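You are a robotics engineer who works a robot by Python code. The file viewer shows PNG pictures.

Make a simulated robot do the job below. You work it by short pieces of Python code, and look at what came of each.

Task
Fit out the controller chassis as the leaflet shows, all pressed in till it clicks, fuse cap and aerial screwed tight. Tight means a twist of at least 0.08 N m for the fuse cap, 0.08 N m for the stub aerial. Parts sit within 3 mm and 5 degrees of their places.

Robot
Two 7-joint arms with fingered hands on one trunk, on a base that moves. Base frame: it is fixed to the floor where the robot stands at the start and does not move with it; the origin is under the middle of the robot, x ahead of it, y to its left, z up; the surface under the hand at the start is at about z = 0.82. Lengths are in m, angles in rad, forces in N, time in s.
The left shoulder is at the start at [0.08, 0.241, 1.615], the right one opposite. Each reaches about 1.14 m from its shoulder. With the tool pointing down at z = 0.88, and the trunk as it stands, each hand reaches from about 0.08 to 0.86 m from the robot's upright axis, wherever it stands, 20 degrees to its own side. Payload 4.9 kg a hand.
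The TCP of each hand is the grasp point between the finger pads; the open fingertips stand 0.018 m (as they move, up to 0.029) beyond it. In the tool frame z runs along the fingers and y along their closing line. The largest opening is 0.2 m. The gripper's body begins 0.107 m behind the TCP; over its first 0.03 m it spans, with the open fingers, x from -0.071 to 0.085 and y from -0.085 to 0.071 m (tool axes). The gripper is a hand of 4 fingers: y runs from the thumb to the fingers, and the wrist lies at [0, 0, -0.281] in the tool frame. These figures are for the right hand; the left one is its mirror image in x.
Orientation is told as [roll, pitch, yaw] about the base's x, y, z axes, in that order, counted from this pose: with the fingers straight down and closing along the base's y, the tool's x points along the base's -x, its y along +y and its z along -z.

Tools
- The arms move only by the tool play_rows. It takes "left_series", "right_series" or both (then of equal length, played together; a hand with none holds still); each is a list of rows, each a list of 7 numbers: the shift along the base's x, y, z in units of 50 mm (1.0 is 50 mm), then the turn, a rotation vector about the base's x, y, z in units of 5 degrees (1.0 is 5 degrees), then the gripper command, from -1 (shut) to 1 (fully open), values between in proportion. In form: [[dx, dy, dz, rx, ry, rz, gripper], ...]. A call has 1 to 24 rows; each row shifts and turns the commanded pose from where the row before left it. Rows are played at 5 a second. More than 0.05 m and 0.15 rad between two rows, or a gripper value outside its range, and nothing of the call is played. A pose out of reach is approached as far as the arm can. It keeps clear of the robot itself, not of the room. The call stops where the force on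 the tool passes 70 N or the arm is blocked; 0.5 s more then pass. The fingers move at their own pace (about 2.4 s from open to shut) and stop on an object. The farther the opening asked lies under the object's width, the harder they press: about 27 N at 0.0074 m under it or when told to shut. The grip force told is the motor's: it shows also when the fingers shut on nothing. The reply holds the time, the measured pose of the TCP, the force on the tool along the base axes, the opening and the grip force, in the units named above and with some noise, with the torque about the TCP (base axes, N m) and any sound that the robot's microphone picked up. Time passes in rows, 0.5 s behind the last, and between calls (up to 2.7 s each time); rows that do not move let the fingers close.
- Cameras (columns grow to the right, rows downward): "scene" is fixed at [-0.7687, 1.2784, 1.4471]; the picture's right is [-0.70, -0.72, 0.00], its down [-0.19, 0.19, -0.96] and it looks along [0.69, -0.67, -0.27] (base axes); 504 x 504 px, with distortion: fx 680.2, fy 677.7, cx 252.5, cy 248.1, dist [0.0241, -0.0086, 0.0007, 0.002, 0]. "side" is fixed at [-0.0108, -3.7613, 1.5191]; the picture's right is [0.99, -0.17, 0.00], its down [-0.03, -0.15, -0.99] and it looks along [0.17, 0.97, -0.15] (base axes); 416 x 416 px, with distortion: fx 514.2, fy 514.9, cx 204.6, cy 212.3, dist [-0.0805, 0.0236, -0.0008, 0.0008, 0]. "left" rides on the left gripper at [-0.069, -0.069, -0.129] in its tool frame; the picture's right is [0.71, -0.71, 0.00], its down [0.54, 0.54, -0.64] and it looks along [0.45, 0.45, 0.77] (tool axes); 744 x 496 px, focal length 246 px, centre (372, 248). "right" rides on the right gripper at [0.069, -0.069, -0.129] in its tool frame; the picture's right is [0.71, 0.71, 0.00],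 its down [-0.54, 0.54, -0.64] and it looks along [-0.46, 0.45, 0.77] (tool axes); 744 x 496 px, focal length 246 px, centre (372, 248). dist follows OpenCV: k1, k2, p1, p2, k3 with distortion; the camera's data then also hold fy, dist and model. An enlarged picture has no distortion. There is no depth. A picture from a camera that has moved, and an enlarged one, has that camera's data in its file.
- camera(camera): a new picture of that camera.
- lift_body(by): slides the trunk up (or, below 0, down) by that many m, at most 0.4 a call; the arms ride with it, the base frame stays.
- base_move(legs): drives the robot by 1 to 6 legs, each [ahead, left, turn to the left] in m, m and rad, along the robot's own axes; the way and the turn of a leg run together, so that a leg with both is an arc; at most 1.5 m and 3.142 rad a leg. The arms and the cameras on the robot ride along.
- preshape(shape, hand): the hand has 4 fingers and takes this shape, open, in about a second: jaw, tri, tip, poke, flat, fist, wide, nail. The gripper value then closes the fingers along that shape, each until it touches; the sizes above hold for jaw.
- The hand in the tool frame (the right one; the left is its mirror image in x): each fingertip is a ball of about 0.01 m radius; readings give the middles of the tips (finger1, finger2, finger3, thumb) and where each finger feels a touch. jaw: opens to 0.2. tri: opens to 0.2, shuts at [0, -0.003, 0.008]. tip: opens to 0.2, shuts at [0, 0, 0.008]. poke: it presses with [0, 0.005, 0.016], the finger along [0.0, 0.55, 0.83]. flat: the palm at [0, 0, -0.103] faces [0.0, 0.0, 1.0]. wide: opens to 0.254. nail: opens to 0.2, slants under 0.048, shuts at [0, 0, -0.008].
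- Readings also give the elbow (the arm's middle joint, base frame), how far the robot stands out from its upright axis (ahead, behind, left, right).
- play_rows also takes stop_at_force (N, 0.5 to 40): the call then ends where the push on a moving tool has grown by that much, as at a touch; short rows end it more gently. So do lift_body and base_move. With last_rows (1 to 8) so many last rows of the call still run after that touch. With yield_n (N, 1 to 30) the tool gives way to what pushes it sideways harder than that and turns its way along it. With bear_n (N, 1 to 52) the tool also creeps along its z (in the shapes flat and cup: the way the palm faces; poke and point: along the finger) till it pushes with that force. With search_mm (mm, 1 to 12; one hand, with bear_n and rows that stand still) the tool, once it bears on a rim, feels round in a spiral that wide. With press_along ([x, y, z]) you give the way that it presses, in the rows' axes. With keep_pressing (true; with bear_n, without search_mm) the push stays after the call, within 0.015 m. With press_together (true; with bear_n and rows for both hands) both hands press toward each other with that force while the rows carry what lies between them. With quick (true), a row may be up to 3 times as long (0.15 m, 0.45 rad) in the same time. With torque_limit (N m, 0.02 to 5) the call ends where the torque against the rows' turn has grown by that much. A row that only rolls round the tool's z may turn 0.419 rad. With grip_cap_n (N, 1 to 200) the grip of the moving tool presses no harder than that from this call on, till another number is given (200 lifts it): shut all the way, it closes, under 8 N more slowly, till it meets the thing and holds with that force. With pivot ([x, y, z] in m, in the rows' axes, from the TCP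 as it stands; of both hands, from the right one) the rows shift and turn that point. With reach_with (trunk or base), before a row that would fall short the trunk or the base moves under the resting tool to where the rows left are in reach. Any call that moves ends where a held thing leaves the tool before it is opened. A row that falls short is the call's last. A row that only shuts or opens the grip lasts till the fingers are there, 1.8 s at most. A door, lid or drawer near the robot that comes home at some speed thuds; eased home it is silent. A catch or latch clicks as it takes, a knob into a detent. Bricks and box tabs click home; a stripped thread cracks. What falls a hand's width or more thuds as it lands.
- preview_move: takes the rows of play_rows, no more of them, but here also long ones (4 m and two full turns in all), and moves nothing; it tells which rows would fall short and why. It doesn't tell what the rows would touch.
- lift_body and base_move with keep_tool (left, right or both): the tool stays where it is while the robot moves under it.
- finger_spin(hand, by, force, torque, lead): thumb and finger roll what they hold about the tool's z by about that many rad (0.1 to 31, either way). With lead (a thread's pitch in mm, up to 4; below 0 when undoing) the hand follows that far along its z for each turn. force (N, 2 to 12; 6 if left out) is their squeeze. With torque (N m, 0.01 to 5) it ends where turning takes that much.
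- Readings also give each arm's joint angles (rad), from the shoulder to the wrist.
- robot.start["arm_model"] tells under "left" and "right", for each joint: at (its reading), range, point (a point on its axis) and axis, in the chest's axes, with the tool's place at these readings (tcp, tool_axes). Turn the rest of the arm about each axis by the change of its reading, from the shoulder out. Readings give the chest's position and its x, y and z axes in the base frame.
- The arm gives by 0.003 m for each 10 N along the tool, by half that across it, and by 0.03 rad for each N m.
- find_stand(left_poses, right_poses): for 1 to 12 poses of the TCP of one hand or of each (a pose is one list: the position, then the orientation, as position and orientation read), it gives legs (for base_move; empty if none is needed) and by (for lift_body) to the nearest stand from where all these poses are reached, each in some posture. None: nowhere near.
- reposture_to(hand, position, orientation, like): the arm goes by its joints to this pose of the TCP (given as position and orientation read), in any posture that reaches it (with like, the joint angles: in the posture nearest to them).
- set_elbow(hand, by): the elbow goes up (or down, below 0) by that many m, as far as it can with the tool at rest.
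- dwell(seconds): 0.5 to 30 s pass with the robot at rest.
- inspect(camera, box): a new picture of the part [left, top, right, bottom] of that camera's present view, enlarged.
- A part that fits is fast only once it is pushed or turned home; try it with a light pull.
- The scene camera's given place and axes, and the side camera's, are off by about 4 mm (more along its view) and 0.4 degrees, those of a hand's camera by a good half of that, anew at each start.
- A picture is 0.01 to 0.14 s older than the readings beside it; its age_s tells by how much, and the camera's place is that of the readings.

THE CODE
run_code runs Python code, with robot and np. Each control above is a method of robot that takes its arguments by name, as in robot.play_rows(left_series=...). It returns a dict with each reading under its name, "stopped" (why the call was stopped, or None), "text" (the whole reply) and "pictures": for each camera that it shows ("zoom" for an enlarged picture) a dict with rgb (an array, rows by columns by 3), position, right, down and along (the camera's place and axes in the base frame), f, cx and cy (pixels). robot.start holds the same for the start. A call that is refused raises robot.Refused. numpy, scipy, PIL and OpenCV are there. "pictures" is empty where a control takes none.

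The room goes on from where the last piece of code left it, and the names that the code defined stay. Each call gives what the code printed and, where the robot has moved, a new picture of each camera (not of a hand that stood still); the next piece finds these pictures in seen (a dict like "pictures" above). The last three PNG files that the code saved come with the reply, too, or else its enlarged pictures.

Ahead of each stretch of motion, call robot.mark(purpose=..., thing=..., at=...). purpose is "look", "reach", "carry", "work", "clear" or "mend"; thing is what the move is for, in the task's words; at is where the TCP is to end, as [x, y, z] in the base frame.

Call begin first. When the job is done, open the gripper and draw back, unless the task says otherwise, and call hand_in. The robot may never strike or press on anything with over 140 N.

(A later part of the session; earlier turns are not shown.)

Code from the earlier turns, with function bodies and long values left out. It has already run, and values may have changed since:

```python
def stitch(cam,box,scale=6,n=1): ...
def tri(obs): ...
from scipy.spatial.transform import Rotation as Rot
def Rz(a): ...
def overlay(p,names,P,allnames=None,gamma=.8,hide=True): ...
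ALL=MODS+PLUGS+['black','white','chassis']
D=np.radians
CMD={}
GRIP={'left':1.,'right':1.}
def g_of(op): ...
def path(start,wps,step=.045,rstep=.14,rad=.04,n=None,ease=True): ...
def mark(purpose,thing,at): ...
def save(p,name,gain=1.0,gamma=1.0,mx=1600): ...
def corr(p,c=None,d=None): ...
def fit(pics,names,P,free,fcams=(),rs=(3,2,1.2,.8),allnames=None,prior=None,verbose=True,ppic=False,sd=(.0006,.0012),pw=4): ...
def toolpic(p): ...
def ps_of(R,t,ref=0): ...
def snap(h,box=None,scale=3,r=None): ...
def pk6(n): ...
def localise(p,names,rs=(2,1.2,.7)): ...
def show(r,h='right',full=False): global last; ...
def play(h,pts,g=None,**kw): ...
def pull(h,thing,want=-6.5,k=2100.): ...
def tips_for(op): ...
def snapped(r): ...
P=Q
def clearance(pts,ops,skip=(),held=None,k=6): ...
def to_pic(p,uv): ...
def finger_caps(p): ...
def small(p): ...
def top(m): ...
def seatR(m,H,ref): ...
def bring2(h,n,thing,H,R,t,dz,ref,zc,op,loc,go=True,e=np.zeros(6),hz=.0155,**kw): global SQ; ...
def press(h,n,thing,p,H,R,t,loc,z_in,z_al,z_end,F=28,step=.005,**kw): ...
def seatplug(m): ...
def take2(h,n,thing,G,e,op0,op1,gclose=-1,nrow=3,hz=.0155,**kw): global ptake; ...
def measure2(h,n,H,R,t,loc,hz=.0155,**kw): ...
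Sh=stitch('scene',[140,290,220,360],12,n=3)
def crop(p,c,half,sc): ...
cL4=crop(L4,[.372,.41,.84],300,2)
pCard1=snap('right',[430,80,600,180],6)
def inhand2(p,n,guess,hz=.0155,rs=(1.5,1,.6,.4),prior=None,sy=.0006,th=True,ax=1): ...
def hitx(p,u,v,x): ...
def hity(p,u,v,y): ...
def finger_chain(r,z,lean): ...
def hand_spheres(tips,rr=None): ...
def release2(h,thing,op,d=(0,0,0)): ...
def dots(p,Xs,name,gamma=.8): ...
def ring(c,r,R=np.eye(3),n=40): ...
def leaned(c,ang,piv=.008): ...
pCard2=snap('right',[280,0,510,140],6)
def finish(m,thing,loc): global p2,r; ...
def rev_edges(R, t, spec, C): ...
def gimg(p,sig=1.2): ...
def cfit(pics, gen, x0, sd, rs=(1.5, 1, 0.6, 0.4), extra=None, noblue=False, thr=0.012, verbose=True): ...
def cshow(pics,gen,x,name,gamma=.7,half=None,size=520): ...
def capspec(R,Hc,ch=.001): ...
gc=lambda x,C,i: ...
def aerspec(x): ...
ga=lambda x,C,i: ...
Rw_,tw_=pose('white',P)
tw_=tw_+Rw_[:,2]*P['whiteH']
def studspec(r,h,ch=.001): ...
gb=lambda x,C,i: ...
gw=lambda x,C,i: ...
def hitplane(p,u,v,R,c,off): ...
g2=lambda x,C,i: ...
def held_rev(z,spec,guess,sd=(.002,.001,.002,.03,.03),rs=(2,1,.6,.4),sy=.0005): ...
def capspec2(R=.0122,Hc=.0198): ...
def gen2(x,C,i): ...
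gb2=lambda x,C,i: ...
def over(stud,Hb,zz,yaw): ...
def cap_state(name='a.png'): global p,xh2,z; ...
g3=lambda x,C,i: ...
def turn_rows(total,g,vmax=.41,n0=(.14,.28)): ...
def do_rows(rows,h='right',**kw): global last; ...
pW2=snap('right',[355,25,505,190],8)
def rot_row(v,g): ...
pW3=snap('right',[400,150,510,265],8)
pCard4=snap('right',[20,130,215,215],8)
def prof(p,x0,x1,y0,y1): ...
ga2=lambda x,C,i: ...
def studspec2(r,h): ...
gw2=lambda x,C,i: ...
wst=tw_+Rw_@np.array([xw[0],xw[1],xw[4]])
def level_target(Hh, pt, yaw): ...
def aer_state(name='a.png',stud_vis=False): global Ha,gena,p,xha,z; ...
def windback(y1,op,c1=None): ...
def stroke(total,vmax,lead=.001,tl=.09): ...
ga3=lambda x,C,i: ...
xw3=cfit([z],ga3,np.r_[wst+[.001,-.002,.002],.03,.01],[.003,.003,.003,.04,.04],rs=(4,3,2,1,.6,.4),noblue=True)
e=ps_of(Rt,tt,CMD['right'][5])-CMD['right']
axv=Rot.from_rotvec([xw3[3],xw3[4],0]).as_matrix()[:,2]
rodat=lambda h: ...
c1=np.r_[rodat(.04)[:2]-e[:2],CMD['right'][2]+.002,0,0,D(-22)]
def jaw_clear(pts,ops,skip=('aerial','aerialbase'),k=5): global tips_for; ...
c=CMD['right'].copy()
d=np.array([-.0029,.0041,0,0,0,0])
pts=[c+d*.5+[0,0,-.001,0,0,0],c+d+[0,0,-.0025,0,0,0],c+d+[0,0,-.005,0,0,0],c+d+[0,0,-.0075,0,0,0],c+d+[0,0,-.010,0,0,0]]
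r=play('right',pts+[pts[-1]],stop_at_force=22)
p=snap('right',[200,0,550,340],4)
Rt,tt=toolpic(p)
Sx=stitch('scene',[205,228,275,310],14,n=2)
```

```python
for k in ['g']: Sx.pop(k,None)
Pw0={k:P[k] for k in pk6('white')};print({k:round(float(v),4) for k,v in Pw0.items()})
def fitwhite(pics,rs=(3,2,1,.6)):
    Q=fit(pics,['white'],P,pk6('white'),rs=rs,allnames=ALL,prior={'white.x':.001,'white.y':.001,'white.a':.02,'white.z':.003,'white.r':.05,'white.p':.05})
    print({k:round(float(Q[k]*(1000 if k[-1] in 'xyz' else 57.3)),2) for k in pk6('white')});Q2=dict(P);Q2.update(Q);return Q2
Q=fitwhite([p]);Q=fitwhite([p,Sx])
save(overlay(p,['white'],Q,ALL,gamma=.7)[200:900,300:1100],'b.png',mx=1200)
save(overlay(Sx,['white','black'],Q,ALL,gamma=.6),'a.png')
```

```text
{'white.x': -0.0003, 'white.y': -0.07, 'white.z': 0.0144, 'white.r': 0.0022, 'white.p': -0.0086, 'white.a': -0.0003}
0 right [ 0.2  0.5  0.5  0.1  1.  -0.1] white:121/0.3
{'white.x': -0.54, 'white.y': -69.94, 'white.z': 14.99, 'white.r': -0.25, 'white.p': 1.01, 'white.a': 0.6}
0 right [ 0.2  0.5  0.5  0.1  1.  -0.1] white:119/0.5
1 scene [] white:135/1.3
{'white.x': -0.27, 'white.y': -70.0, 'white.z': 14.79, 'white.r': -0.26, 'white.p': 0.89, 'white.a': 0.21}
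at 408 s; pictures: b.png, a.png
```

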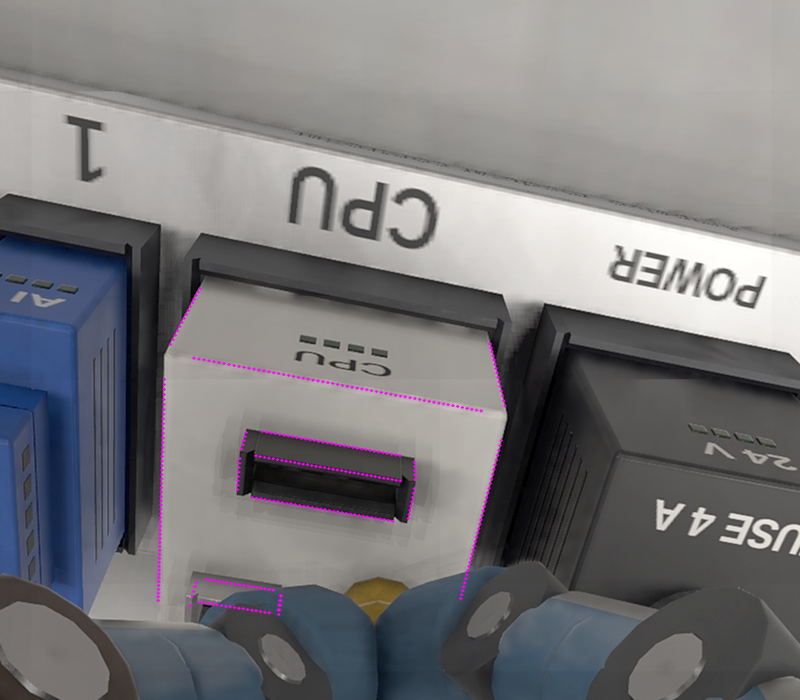

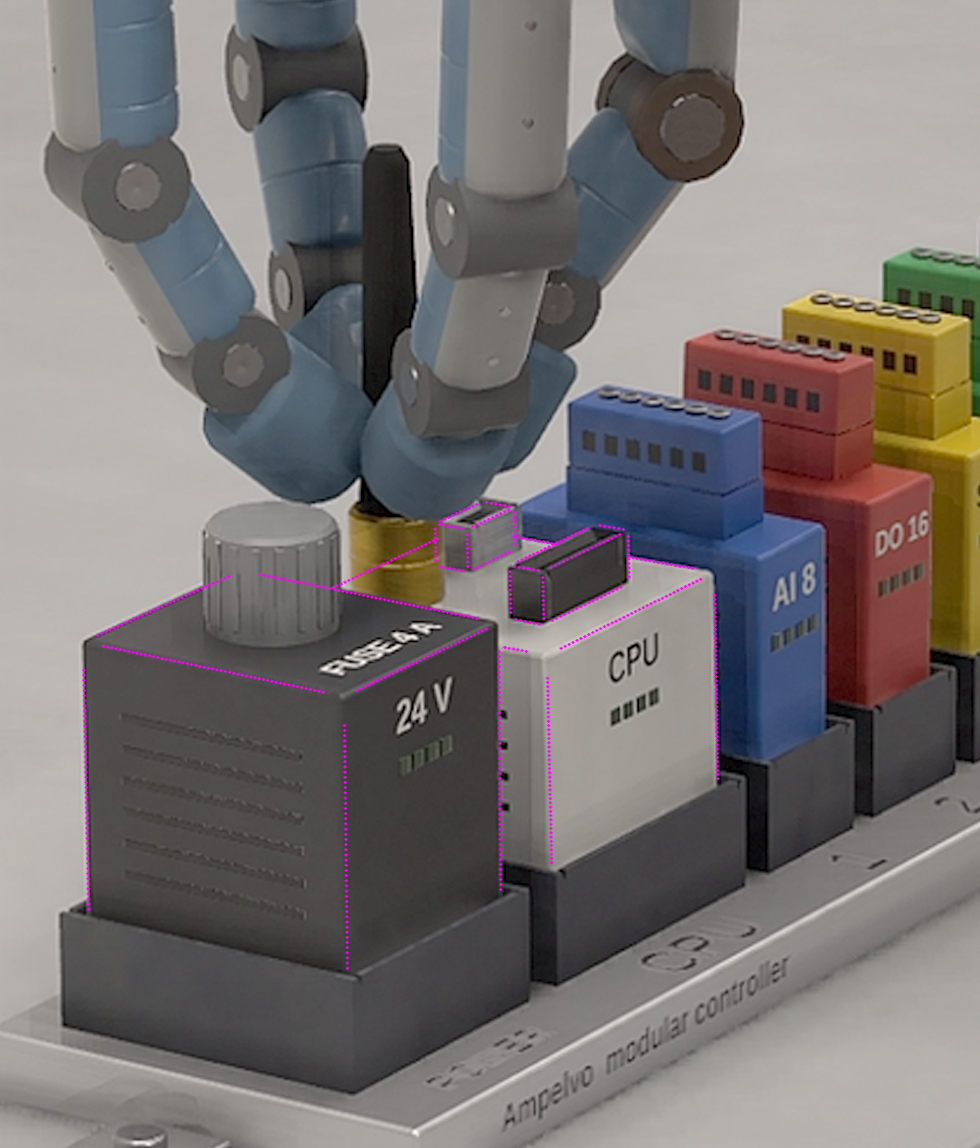

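```python
c=CMD['right'].copy();d=np.r_[Rz(D(12.9))@np.array([-.002,0,0]),0,0,0]
pts=[c+d*.6+[0,0,-.001,0,0,0],c+d+[0,0,-.0025,0,0,0]]
r=play('right',pts+[pts[-1]]*2,stop_at_force=12);print(snapped(r),r['stopped'],r['right_fingertips'])
def white_state():
    global p,Q,Sx
    p=snap('right',[200,0,550,340],4);localise(p,['chassis','black'])
    Rt,tt=toolpic(p);print('tool - stud',((tt-wst)*1000).round(1))
    Sx=stitch('scene',[205,228,275,310],14,n=2);Sx['cam']='scene';Sx['R0']=Sh['R0']
    Q=fitwhite([p]);Q=fitwhite([p,Sx])
    save(overlay(Sx,['white'],P,ALL,gamma=.6)[400:1000,200:900],'a.png')
white_state()
```

```text
t 408.9 | pos [0.476  0.1314 0.937 ] ori [  0.29  -0.46 -21.77] F [0.2, 0.4, 20.6] meanF [0.54, 0.38, 20.98] T [-0.07, -0.01, 0.01] open 0.0083 grip 12.2
    > right_touch: [[0.0063, -0.0002, 0.0084], [0.0001, 0.0068, 0.0078], [-0.0068, 0.0016, 0.0078], [-0.0012, -0.0054, 0.007]]
    err mm [ 2.2 -1.2  7.8] j [-0.457, -0.22, -0.384, 1.993, -0.089, -1.778, -0.159] side [0.0136, 0.0003, 0.008] [-0.0132, -0.0005, 0.0082]
False None [[0.0136, 0.0003, 0.008], [0.0, 0.0137, 0.0069], [-0.0132, -0.0005, 0.0082], [-0.0003, -0.012, 0.0064]]
0 right [-0.2 -0.7  0.2  1.2 -0.1  1. ] chassis:228/0.2 black:44/2.0
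tool - stud [-0.3  0.1 39.2]
0 right [-0.2 -0.7  0.2  1.2 -0.1  1. ] white:118/0.4
{'white.x': -0.81, 'white.y': -69.97, 'white.z': 14.55, 'white.r': -0.43, 'white.p': 0.36, 'white.a': 0.51}
0 right [-0.2 -0.7  0.2  1.2 -0.1  1. ] white:115/0.7
1 scene [] white:136/1.3
{'white.x': -0.43, 'white.y': -69.99, 'white.z': 14.34, 'white.r': -0.34, 'white.p': 0.15, 'white.a': -0.14}
at 409 s; pictures: scene, side, a.png
```

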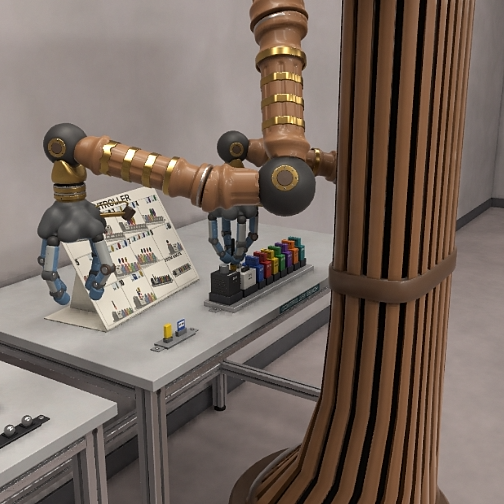

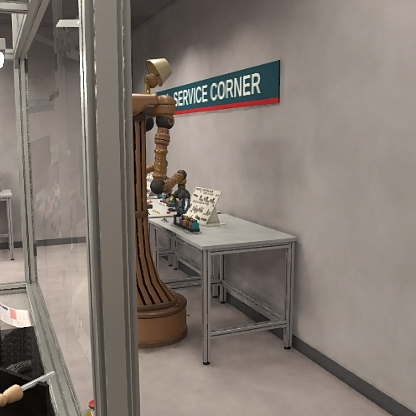

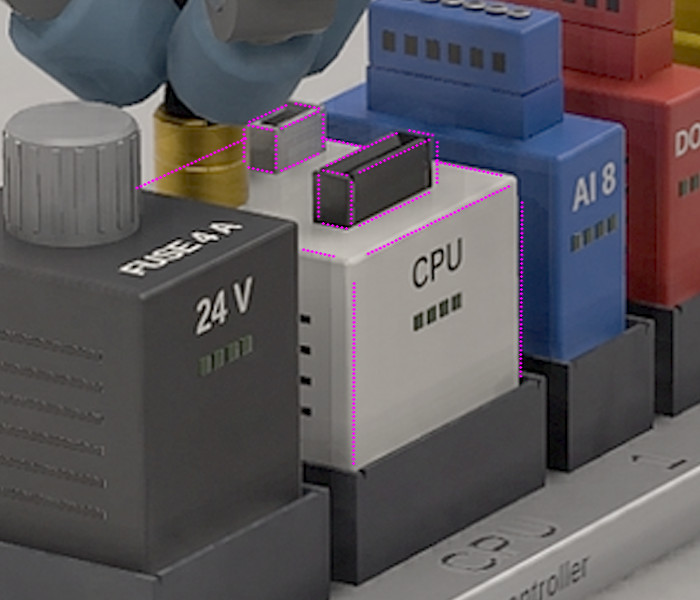

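```python
r=pull('right','white CPU module',-6,k=2450);print(r['right_fingertips'])
white_state()
```

```text
t 409.8 | pos [0.4742 0.131  0.939 ] ori [ -0.06  -0.29 -21.66] F [1.6, 1.3, 0.1] meanF [1.77, 1.75, 0.05] T [-0.02, -0.03, -0.02] open 0.0083 grip 11.5
    > right_touch: [[0.0061, 0.0008, 0.0082], [-0.0012, 0.0075, 0.0078], [-0.0064, 0.0012, 0.0077], [-0.0012, -0.0054, 0.0075]]
    err mm [ 0.4 -1.6 -1.1] j [-0.459, -0.222, -0.384, 2.0, -0.089, -1.789, -0.159] side [0.0136, 0.0003, 0.008] [-0.0132, -0.0005, 0.0082]
[[0.0136, 0.0003, 0.008], [-0.0003, 0.0141, 0.0076], [-0.0132, -0.0005, 0.0082], [-0.0003, -0.012, 0.0064]]
0 right [-0.8  0.6 -0.3  0.4 -0.2 -0.5] chassis:230/0.3 black:43/2.2
tool - stud [-1.3 -0.9 40.6]
0 right [-0.8  0.6 -0.3  0.4 -0.2 -0.5] white:117/0.4
{'white.x': -0.64, 'white.y': -69.97, 'white.z': 14.41, 'white.r': -0.03, 'white.p': -0.4, 'white.a': 0.46}
0 right [-0.8  0.6 -0.3  0.4 -0.2 -0.5] white:117/0.4
1 scene [] white:136/1.3
{'white.x': -0.26, 'white.y': -69.98, 'white.z': 14.55, 'white.r': -0.02, 'white.p': -0.72, 'white.a': 0.2}
at 410 s; pictures: scene, side, a.png
```

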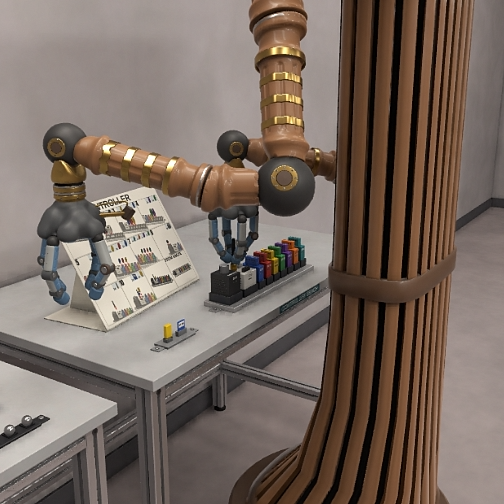

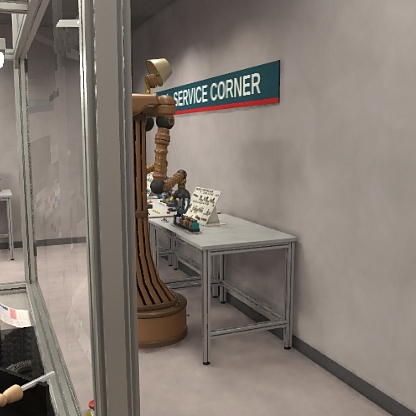

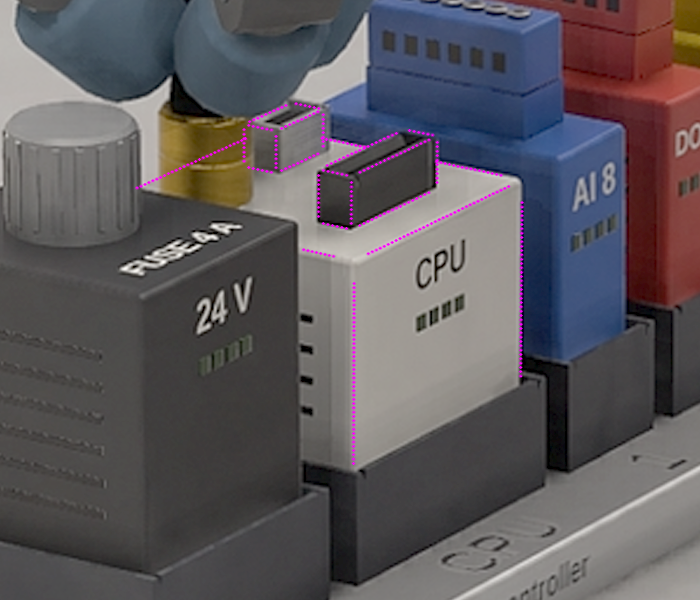

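```python
c=CMD['right']+[.0012,.0012,0,0,0,0]
r=play('right',[c+[0,0,.0015,0,0,0],c+[0,0,.003,0,0,0]]+[c+[0,0,.003,0,0,0]]*2);print(r['right_fingertips'])
white_state()
```

```text
t 410.7 | pos [0.4745 0.1315 0.9395] ori [ -0.17  -0.17 -21.66] F [-1.0, -2.1, -4.7] meanF [-0.67, -1.45, -3.8] T [-0.05, -0.04, 0.0] open 0.0082 grip 11.6
    > right_touch: [[0.0066, 0.0005, 0.0082], [-0.0006, 0.0072, 0.0077], [-0.007, -0.0001, 0.0091], [-0.0009, -0.0066, 0.0088]]
    err mm [-0.5 -2.3 -3.6] j [-0.457, -0.216, -0.386, 1.997, -0.087, -1.794, -0.157] side [0.0136, 0.0003, 0.008] [-0.0137, 0.0, 0.0074]
[[0.0136, 0.0003, 0.008], [-0.0004, 0.0141, 0.0073], [-0.0137, 0.0, 0.0074], [-0.0007, -0.0129, 0.0082]]
0 right [-0.8  0.4  0.2  0.3  0.3 -1.4] chassis:229/0.3 black:43/1.8
tool - stud [-1.  -0.4 41.1]
0 right [-0.8  0.4  0.2  0.3  0.3 -1.4] white:120/0.3
{'white.x': -0.52, 'white.y': -69.91, 'white.z': 14.72, 'white.r': -0.03, 'white.p': -0.54, 'white.a': 0.57}
0 right [-0.8  0.4  0.2  0.3  0.3 -1.4] white:119/0.4
1 scene [] white:132/1.5
{'white.x': -0.28, 'white.y': -69.97, 'white.z': 14.57, 'white.r': -0.07, 'white.p': -0.65, 'white.a': 0.3}
at 411 s; pictures: scene, side, a.png
```

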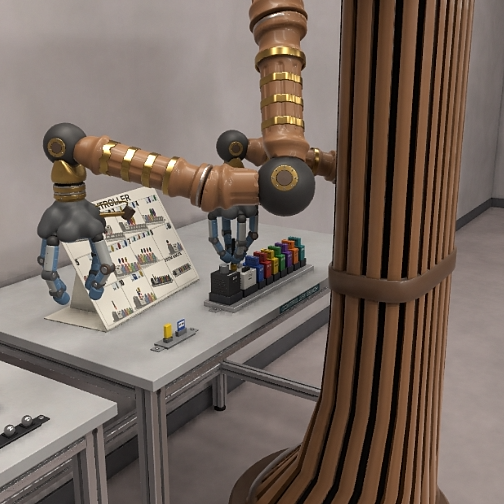

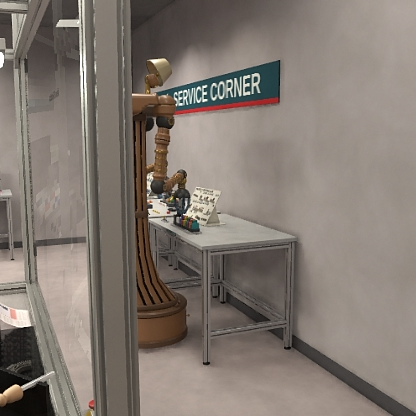

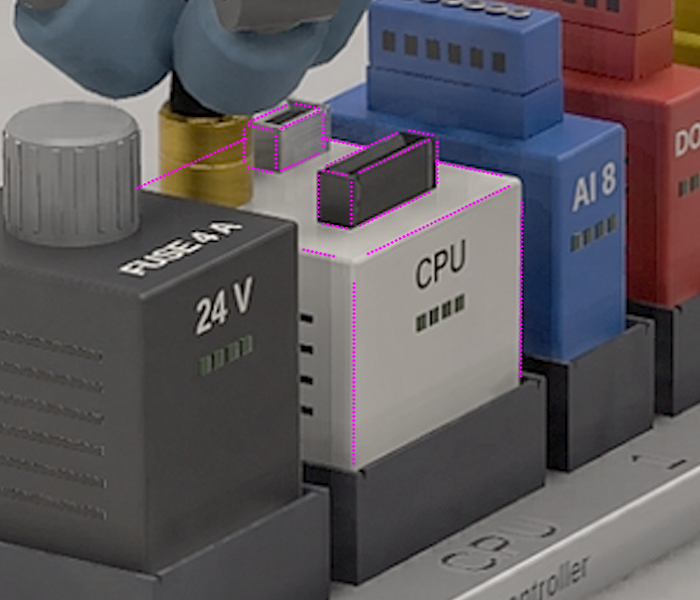

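```python
c=CMD['right']+[0,-.0004,.002,0,0,0]
r=play('right',[c]*4);print(r['right_fingertips'])
white_state()
```

```text
t 411.6 | pos [0.4752 0.1312 0.9402] ori [ -0.17  -0.17 -21.66] F [-1.0, -2.2, -9.4] meanF [-0.86, -1.4, -9.74] T [-0.03, -0.03, 0.01] open 0.008 grip 12.2
    > right_touch: [[0.0059, 0.0006, 0.008], [0.0002, 0.0068, 0.0082], [-0.0074, -0.0001, 0.0088], [-0.0017, -0.006, 0.0084]]
    err mm [ 0.2 -2.2 -4.9] j [-0.457, -0.218, -0.386, 2.0, -0.087, -1.794, -0.157] side [0.0136, 0.0003, 0.008] [-0.0137, 0.0, 0.0074]
[[0.0136, 0.0003, 0.008], [-0.0004, 0.0141, 0.0073], [-0.0137, 0.0, 0.0074], [-0.0007, -0.0129, 0.0082]]
0 right [-0.4  0.3  0.1  0.4 -0.2  0.1] chassis:230/0.2 black:43/1.7
tool - stud [-1.  -0.4 41.9]
0 right [-0.4  0.3  0.1  0.4 -0.2  0.1] white:123/0.4
{'white.x': -0.65, 'white.y': -69.91, 'white.z': 14.56, 'white.r': 0.14, 'white.p': -0.43, 'white.a': 0.5}
0 right [-0.4  0.3  0.1  0.4 -0.2  0.1] white:122/0.4
1 scene [] white:131/1.5
{'white.x': -0.25, 'white.y': -69.98, 'white.z': 14.63, 'white.r': 0.07, 'white.p': -0.74, 'white.a': 0.33}
at 412 s; pictures: scene, side, a.png
```

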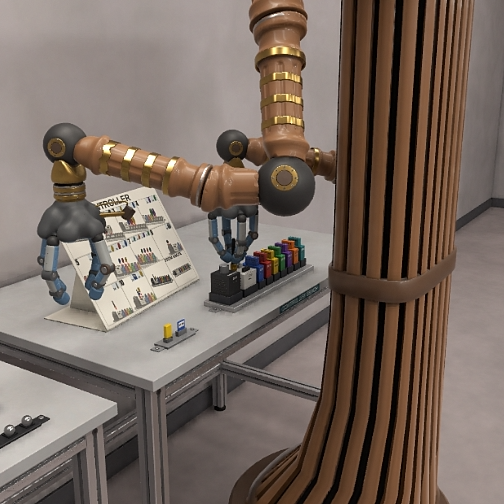

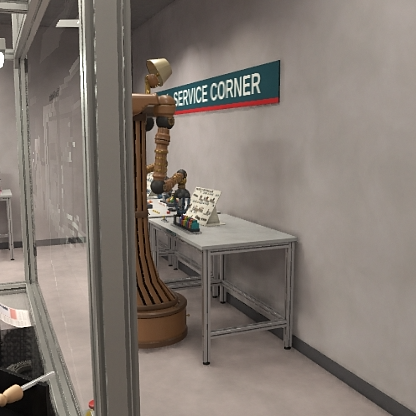

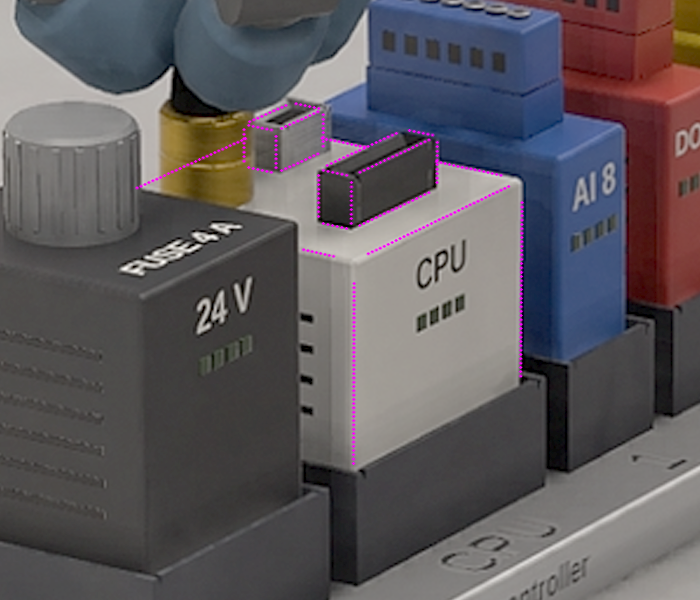

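```python
mark('work','stub aerial',wst+[0,0,.040])
c=CMD['right']+[-.0002,-.0003,-.0072,0,0,0]
r=play('right',[(c+CMD['right'])/2,c,c])
rows=[rot_row(-.05,-1)]*8+[rot_row(0,-1)]*3
r=do_rows(rows,torque_limit=.11);print(r['stopped'])
if r['stopped']: CMD['right']=np.r_[r['right_position'],r['right_orientation']]
else: CMD['right'][5]-=.4
print([robot.camera(camera='side').get('right_torque') for i in range(2)])
```

```text
t 412.3 | pos [0.4762 0.132  0.9396] ori [  0.06  -0.17 -21.66] F [-0.3, -1.2, 2.2] meanF None T [-0.05, -0.01, -0.02] open 0.008 grip 12.2
    > right_touch: [[0.0057, 0.0, 0.0079], [0.0005, 0.0076, 0.0081], [-0.0075, -0.0002, 0.0093], [-0.0015, -0.0069, 0.0079]]
    err mm [ 1.4 -1.1  1.7] j [-0.457, -0.218, -0.384, 1.995, -0.087, -1.787, -0.159] side [0.0136, 0.0003, 0.008] [-0.0137, 0.0, 0.0074]
t 414.8 | pos [0.4752 0.1317 0.9385] ori [  0.23  -0.11 -43.03] F [0.3, -0.6, 1.8] meanF None T [0.01, 0.02, 0.11] open 0.0093 grip 12.0
    > right_touch: [[0.0057, 0.0007, 0.0081], [0.0007, 0.007, 0.0073], [-0.007, 0.0011, 0.0072], [0.0008, -0.0063, 0.007]]
    > stopped in row 9 (right hand): the torque grew by the amount asked; the commanded pose is now the measured one
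    j [-0.401, -0.225, -0.428, 1.998, -0.096, -1.785, 0.197] tips [[0.0126, -0.0021, 0.0083], [0.0022, 0.0139, 0.0072], [-0.0133, 0.0001, 0.0081], [-0.0008, -0.0134, 0.0069]]
stopped in row 9 (right hand): the torque grew by the amount asked; the commanded pose is now the measured one
[None, None]
at 415 s; pictures: scene, right, side
```

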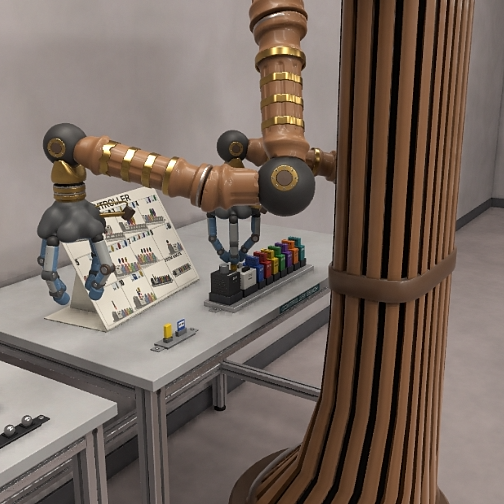

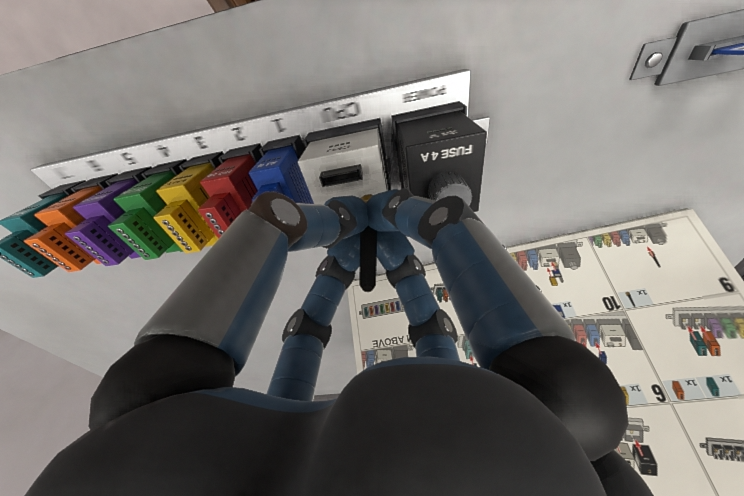

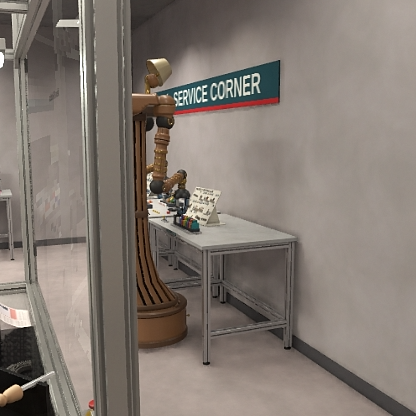

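```python
r=do_rows([rot_row(-.03,-1)]*3+[rot_row(0,-1)]*2,torque_limit=.08);print(r['stopped'])
if r['stopped']: CMD['right']=np.r_[r['right_position'],r['right_orientation']]
else: CMD['right'][5]-=.09
white_state()
```

```text
t 416.9 | pos [0.4765 0.1314 0.939 ] ori [  0.4   -0.23 -47.67] F [0.0, -0.3, 1.7] meanF [-0.26, 0.94, 1.43] T [0.03, 0.0, 0.18] open 0.0082 grip 11.9
    > right_touch: [[0.0062, -0.0011, 0.0078], [0.0009, 0.0069, 0.0079], [-0.0071, 0.0011, 0.0094], [0.0002, -0.0049, 0.0079]]
    > stopped in row 5 (right hand): the torque grew by the amount asked; the commanded pose is now the measured one
    j [-0.389, -0.227, -0.438, 1.998, -0.103, -1.784, 0.276] tips [[0.0134, -0.0014, 0.0081], [-0.0005, 0.013, 0.0083], [-0.014, 0.0015, 0.0086], [0.0, -0.0121, 0.0067]]
stopped in row 5 (right hand): the torque grew by the amount asked; the commanded pose is now the measured one
0 right [-0.2 -0.4  1.   1.5  0.8  0. ] chassis:219/0.3 black:53/1.6
tool - stud [-0.1 -0.4 40.3]
0 right [-0.2 -0.4  1.   1.5  0.8  0. ] white:105/0.3
{'white.x': -0.26, 'white.y': -69.98, 'white.z': 14.81, 'white.r': -0.04, 'white.p': -0.15, 'white.a': 0.06}
0 right [-0.2 -0.4  1.   1.5  0.8  0. ] white:103/0.5
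1 scene [] white:139/1.7
{'white.x': 0.02, 'white.y': -70.1, 'white.z': 14.56, 'white.r': -0.03, 'white.p': -0.26, 'white.a': -0.35}
at 417 s; pictures: scene, right, side, a.png
```

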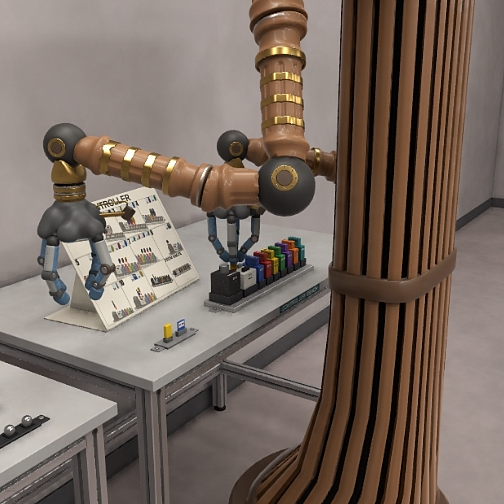

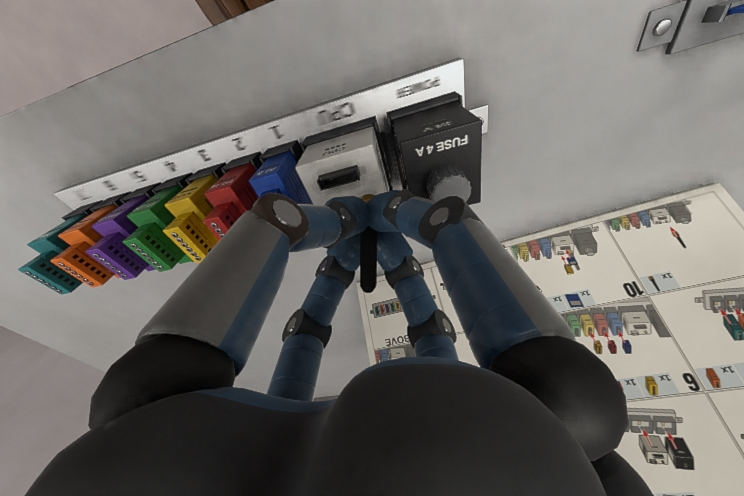

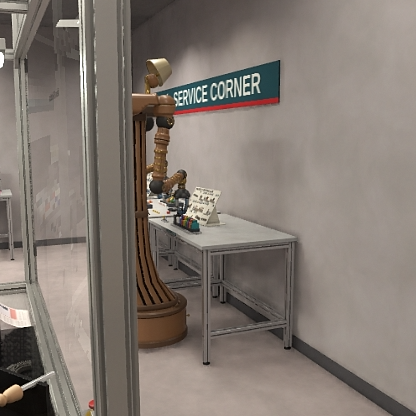

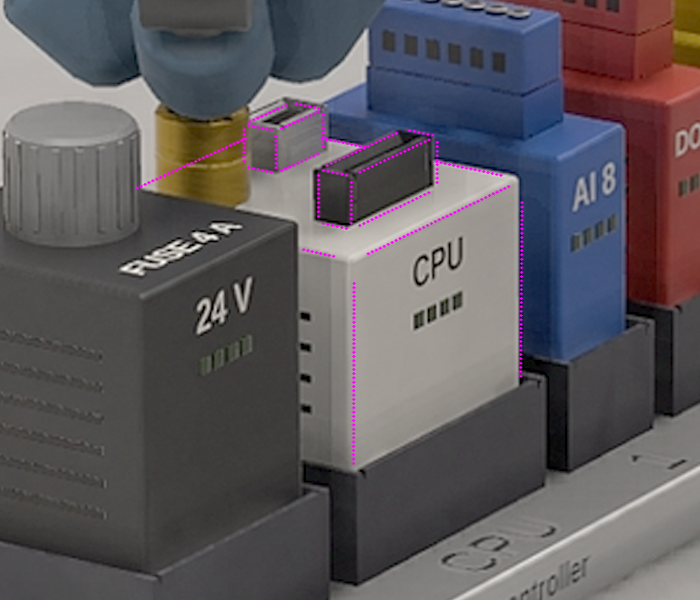

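```python
def box_edges(R,t,lo,hi,C,r=0.,inner=True,n=7,zcut=None,skip=()):
    lo=np.array(lo,float)+r;hi=np.array(hi,float)-r;c=R.T@(C-t);X=[];T=[];B=[lo,hi]
    for ax in range(3):
        a,b=[k for k in range(3) if k!=ax]
        for sa in(0,1):
            for sb in(0,1):
                if (ax,sa,sb) in skip: continue
                va=(c[a]-B[sa][a])*(2*sa-1)>r;vb=(c[b]-B[sb][b])*(2*sb-1)>r
                if not(va or vb) or (va and vb and not inner): continue
                if ax!=2 and sb==0 and zcut is not None: continue
                l0=lo[ax] if not(ax==2 and zcut is not None) else zcut
                for u in np.linspace(.1,.9,n if hi[ax]-l0>.004 else 2):
                    q=np.zeros(3);q[ax]=l0+(hi[ax]-l0)*u;q[a]=B[sa][a];q[b]=B[sb][b];d=np.eye(3)[ax]
                    if r:
                        out=np.zeros(3);out[a]=2*sa-1;out[b]=2*sb-1
                        nn=np.cross(d,q-c);nn/=np.linalg.norm(nn);nn*=np.sign(nn@out)
                        q=q+r*(nn if va!=vb else out/np.sqrt(2))
                    X.append(q);T.append(d)
    return np.array(X)@R.T+t,np.array(T)@R.T
def frozen(gen,x0,pics):
    # keeps the set of edges fixed while the pose is varied
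    return gen
RV=lambda x: Rot.from_rotvec([x[1],x[2],0]).as_matrix()@Rz(x[0])
# origin of card and dongle: middle of the top face
gcard=lambda x,C,i: box_edges(RV(x[3:6]),np.array(x[:3]),[-x[6]/2,-x[7]/2,-.032],[x[6]/2,x[7]/2,0],C,zcut=-.019)
xk=cfit([pCard1,pCard2,pCard4],gcard,[.3705,.3924,.8628,D(12.5),0,0,.0024,.024],[.002,.002,.002,.03,.03,.03,.001,.001],rs=(1.5,1,.6,.4));print(xk.round(4),np.degrees(xk[3:6]).round(2))
cshow([pCard1,pCard2,pCard4],gcard,xk,'a.png')
gdon=lambda x,C,i: box_edges(RV(x[3:6]),np.array(x[:3]),[-x[6]/2,-x[7]/2,-x[8]],[x[6]/2,x[7]/2,0],C,r=.0012,inner=False)
pL4=cL4
xd=cfit([pCard2,pCard4,Sh],gdon,[.3603,.4377,.8677,D(12.5),0,0,.009,.018,.03],[.002,.002,.002,.03,.03,.03,.002,.002,.002],rs=(1.5,1,.6,.4));print(xd.round(4),np.degrees(xd[3:6]).round(2))
cshow([pCard2,pCard4,Sh],gdon,xd,'b.png')
save(pW2,'c.png',gamma=.6)
```

```text
Traceback (most recent call last):
  File "code178", line 26, in <module>
    xk=cfit([pCard1,pCard2,pCard4],gcard,[.3705,.3924,.8628,D(12.5),0,0,.0024,.024],[.002,.002,.002,.03,.03,.03,.001,.001],rs=(1.5,1,.6,.4));print(xk.round(4),np.degrees(xk[3:6]).round(2))
  File "code130", line 49, in cfit
    x=least_squares(res,x,x_scale=sd,loss='soft_l1').x
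      ~~~~~~~~~~~~~^^^^^^^^^^^^^^^^^^^^^^^^^^^^^^^^^
  File "code130", line 46, in res
    o.append(((proj(q,X[k])-tg)*nn).sum(1)/mm if len(k) else np.zeros(0))
                      ~^^^
IndexError: index 32 is out of bounds for axis 0 with size 32
at 417 s; pictures: none, as the robot has not moved
```

```python
VIS={};FRZ=[False]
def box_edges(R,t,lo,hi,C,r=0.,inner=True,n=7,zcut=None,skip=(),tag=''):
    lo=np.array(lo,float)+r;hi=np.array(hi,float)-r;c=R.T@(C-t);X=[];T=[];B=[lo,hi];key=(tag,tuple(np.round(C,5)))
    if not FRZ[0]:
        L=[]
        for ax in range(3):
            a,b=[k for k in range(3) if k!=ax]
            for sa in(0,1):
                for sb in(0,1):
                    if (ax,sa,sb) in skip: continue
                    va=(c[a]-B[sa][a])*(2*sa-1)>0;vb=(c[b]-B[sb][b])*(2*sb-1)>0
                    if not(va or vb) or (va and vb and not inner): continue
                    if ax!=2 and sb==0 and zcut is not None: continue
                    L.append((ax,a,b,sa,sb,va!=vb,n if hi[ax]-lo[ax]>.004 else 2))
        VIS[key]=L
    for ax,a,b,sa,sb,sil,m in VIS[key]:
        l0=lo[ax] if not(ax==2 and zcut is not None) else zcut
        for u in (np.linspace(.1,.9,m) if m>2 else (.35,.65)):
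            q=np.zeros(3);q[ax]=l0+(hi[ax]-l0)*u;q[a]=B[sa][a];q[b]=B[sb][b];d=np.eye(3)[ax]
            if r:
                out=np.zeros(3);out[a]=2*sa-1;out[b]=2*sb-1
                nn=np.cross(d,q-c);nn/=np.linalg.norm(nn);nn*=np.sign(nn@out)
                q=q+r*(nn if sil else out/np.sqrt(2))
            X.append(q);T.append(d)
    return np.array(X)@R.T+t,np.array(T)@R.T
_ls=__import__('scipy.optimize',fromlist=['x']).least_squares
def least_squares(*a,**k):
    FRZ[0]=True
    try: return _ls(*a,**k)
    finally: FRZ[0]=False
_cfit=cfit
def cfit(*a,**k):
    k['verbose']=False;x=_cfit(*a,**k);return x
xk=cfit([pCard1,pCard2,pCard4],gcard,[.3705,.3924,.8628,D(12.5),0,0,.0024,.024],[.002,.002,.002,.03,.03,.03,.001,.001],rs=(1.5,1,.6,.4));print(xk.round(4),np.degrees(xk[3:6]).round(2))
cshow([pCard1,pCard2,pCard4],gcard,xk,'a.png')
gdon=lambda x,C,i: box_edges(RV(x[3:6]),np.array(x[:3]),[-x[6]/2,-x[7]/2,-x[8]],[x[6]/2,x[7]/2,0],C,r=.0012,inner=False)
xd=cfit([pCard2,pCard4,Sh],gdon,[.3603,.4377,.8677,D(12.5),0,0,.009,.018,.03],[.002,.002,.002,.03,.03,.03,.002,.002,.002],rs=(1.5,1,.6,.4));print(xd.round(4),np.degrees(xd[3:6]).round(2))
cshow([pCard2,pCard4,Sh],gdon,xd,'b.png')
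save(pW2,'c.png',gamma=.6)
```

```text
[ 0.3704  0.3925  0.8614  0.2142 -0.0443 -0.0601  0.0021  0.0233] [12.27 -2.54 -3.44]
[0.3623 0.4366 0.8677 0.1605 0.043  0.056  0.0086 0.0167 0.0307] [9.19 2.46 3.21]
at 417 s; pictures: a.png, b.png, c.png
```

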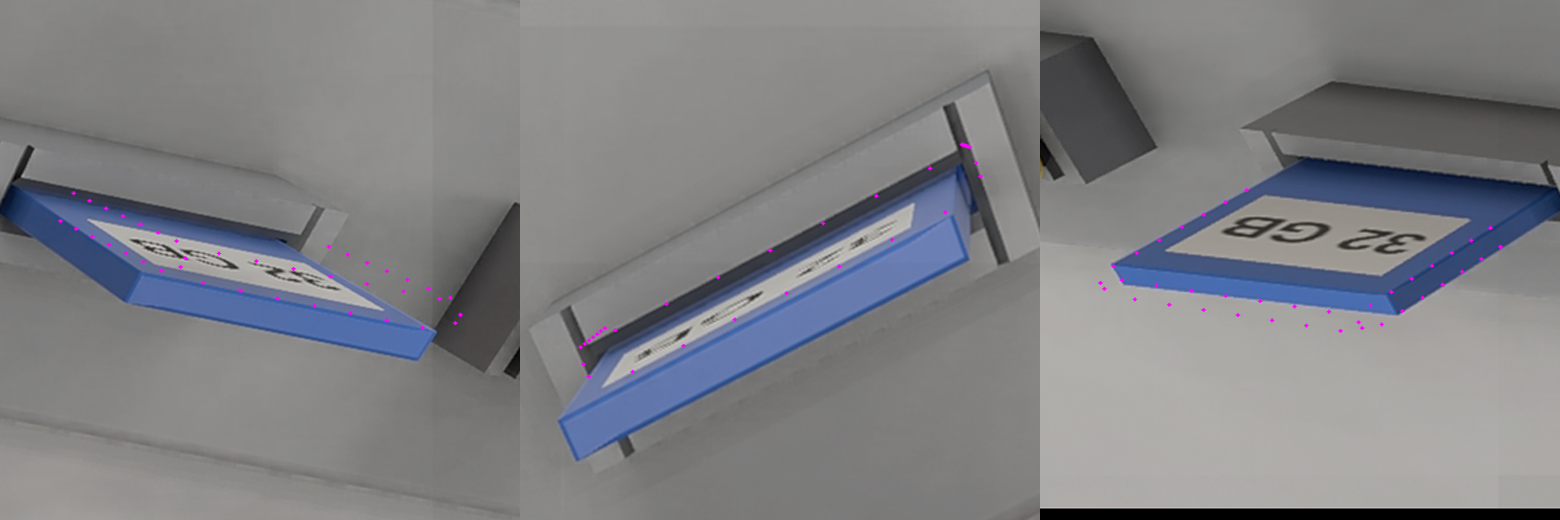

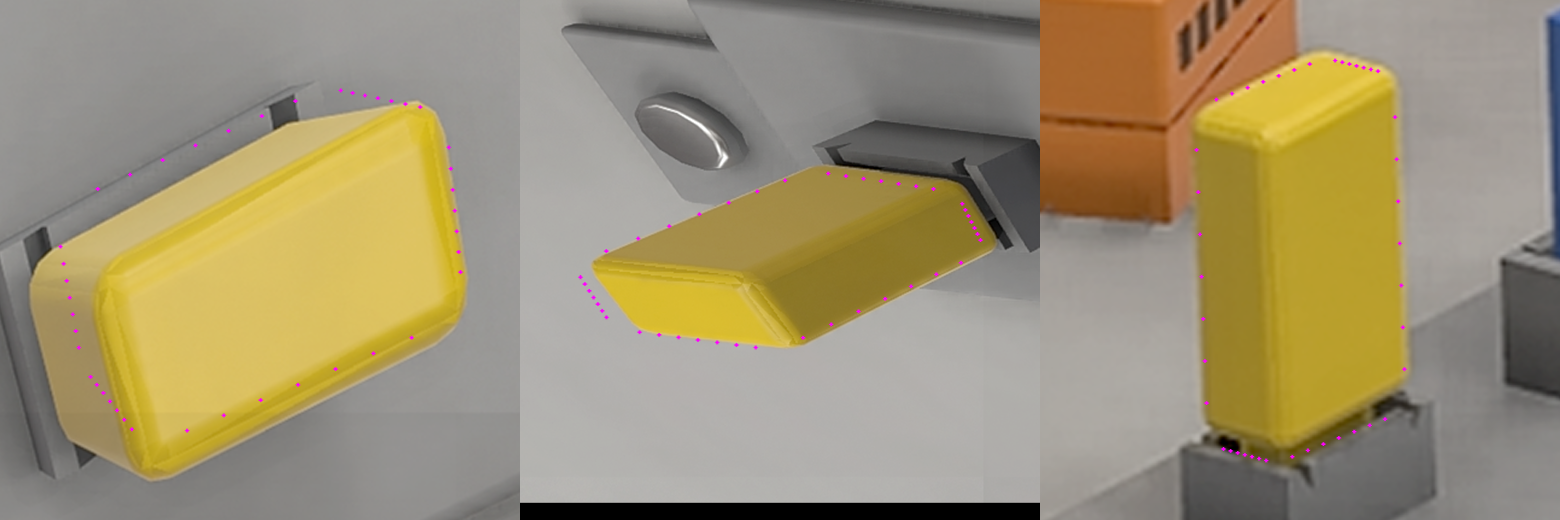

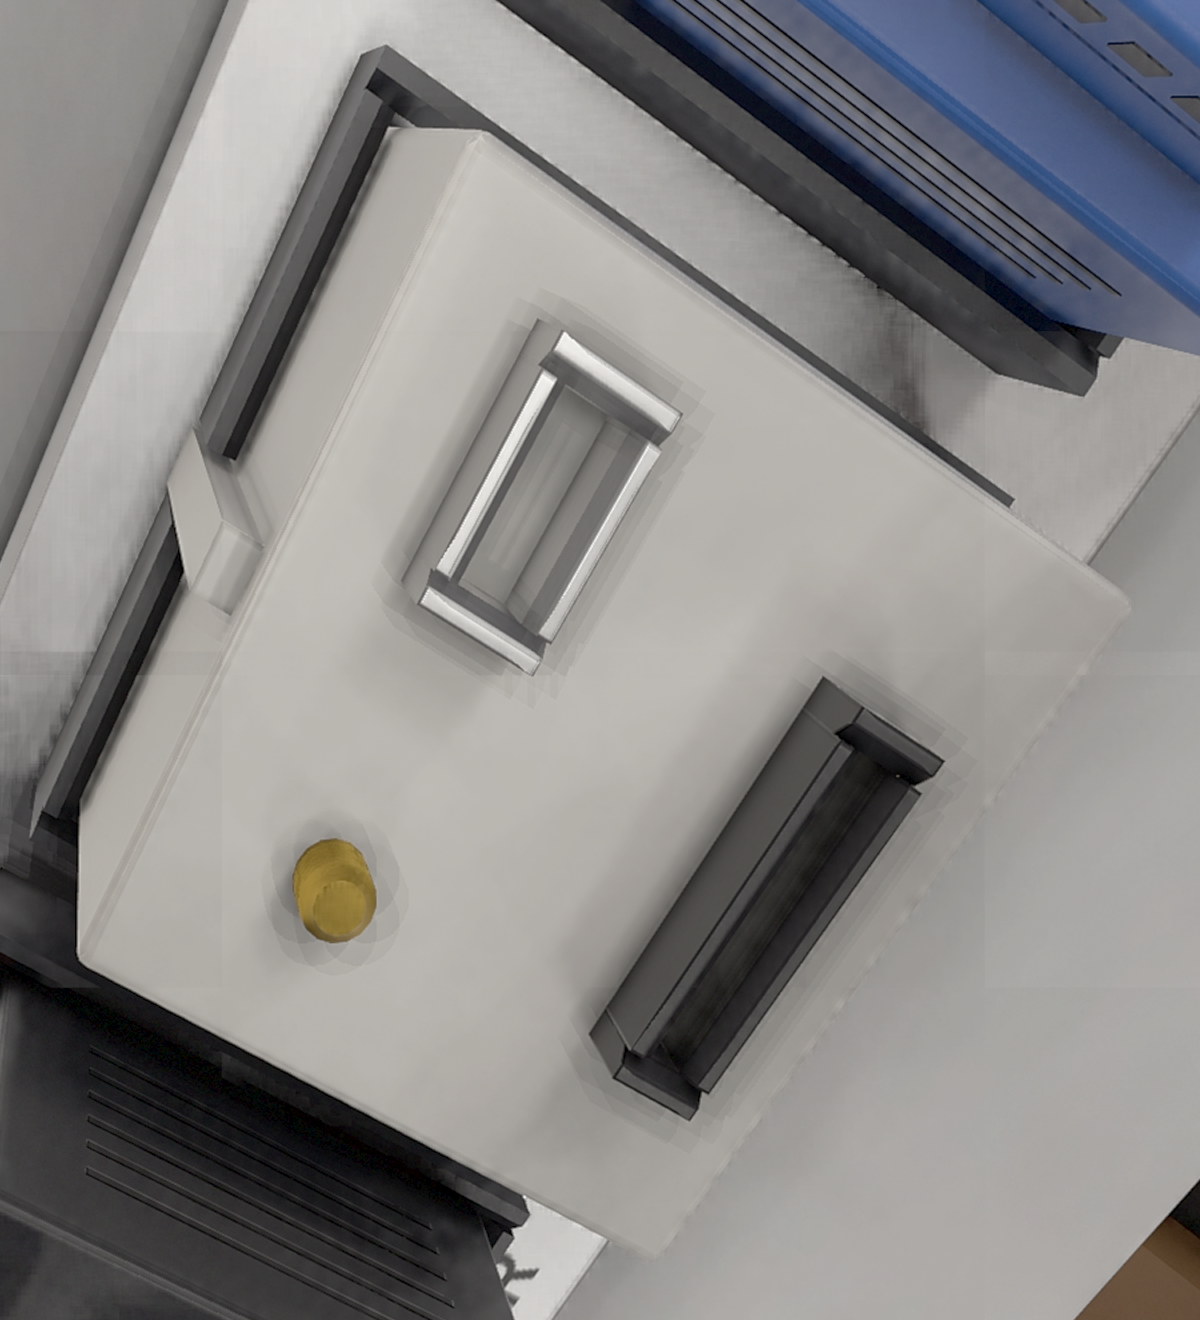

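```python
a,b,c_=corr(pCard1),corr(pCard2),corr(pCard4)
K4=[]
for o in [[(a,514,367),(b,322,590),(c_,900,515)],[(a,507,390),(b,333,613),(c_,889,497)],[(a,740,410),(b,555,468),(c_,666,489)],[(a,728,433),(b,563,496),(c_,656,472)]]:
    X,er=tri(o);K4.append(X);print(X,er)
m=np.mean(K4,0)
xk=cfit([pCard1,pCard2,pCard4],gcard,np.r_[m,D(13),0,0,.0024,.024],[.002,.002,.002,.03,.03,.03,.001,.001],rs=(.8,.6,.4));print(xk.round(4),np.degrees(xk[3:6]).round(2))
cshow([pCard1,pCard2,pCard4],gcard,xk,'a.png')
X,er=tri([(b,955,280),(c_,268,465)]);print(X,er)
xd=cfit([pCard2,pCard4],gdon,np.r_[X,D(13),0,0,.009,.018,.029],[.002,.002,.002,.03,.02,.02,.002,.002,.002],rs=(1.5,1,.6,.4));print(xd.round(4),np.degrees(xd[3:6]).round(2))
cshow([pCard2,pCard4,Sh],gdon,xd,'b.png')
# socket rims, hand-picked outer top corners in pW2 / pW3 / pW1
w2,w3=corr(pW2),corr(pW3)
for nm,o in {'usb back -y':[(w2,563,333),(w3,773,500)],'usb front -y':[(w2,683,414),(w3,722,587)],'usb front +y':[(w2,533,674),(w3,559,566)],'usb back +y':[(w2,419,600),(w3,600,480)],
 'sd back -y':[(w2,863,708),(w3,562,757)],'sd front -y':[(w2,943,762),(w3,532,812)],'sd front +y':[(w2,691,1119),(w3,259,783)],'sd back +y':[(w2,614,1077),(w3,281,727)]}.items():
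    X,er=tri(o);print(nm,(Rw_.T@(X-tw_)*1000).round(1),er)
```

```text
[0.3748 0.3788 0.8613] [0.0003 0.0004 0.0006]
[0.3768 0.3794 0.8614] [0.0005 0.0003 0.0006]
[0.3693 0.4021 0.8614] [0.0004 0.0004 0.0006]
[0.3715 0.4024 0.8616] [0.0005 0.0004 0.0007]
[ 0.3731  0.3905  0.8617  0.2078  0.0052 -0.0052  0.0022  0.0243] [11.91  0.3  -0.3 ]
[0.3622 0.4362 0.866 ] [0.0006 0.0006]
[ 0.362   0.4361  0.8664  0.22    0.0042 -0.02    0.0091  0.0178  0.0291] [12.61  0.24 -1.15]
usb back -y [ 19.5 -22.2   8.5] [0.0001 0.0001]
usb front -y [  9.9 -22.1   8.1] [0.0003 0.0003]
usb front +y [10.3 -5.4  8.8] [0.0001 0.0001]
usb back +y [19.8 -5.5  8.7] [0.0001 0.0001]
sd back -y [-11.4 -14.4   9.4] [0. 0.]
sd front -y [-18.9 -14.3   9.3] [0.0001 0.0001]
sd front +y [-18.9  14.9   9.3] [0. 0.]
sd back +y [-11.3  14.9   9.6] [0. 0.]
at 417 s; pictures: a.png, b.png
```

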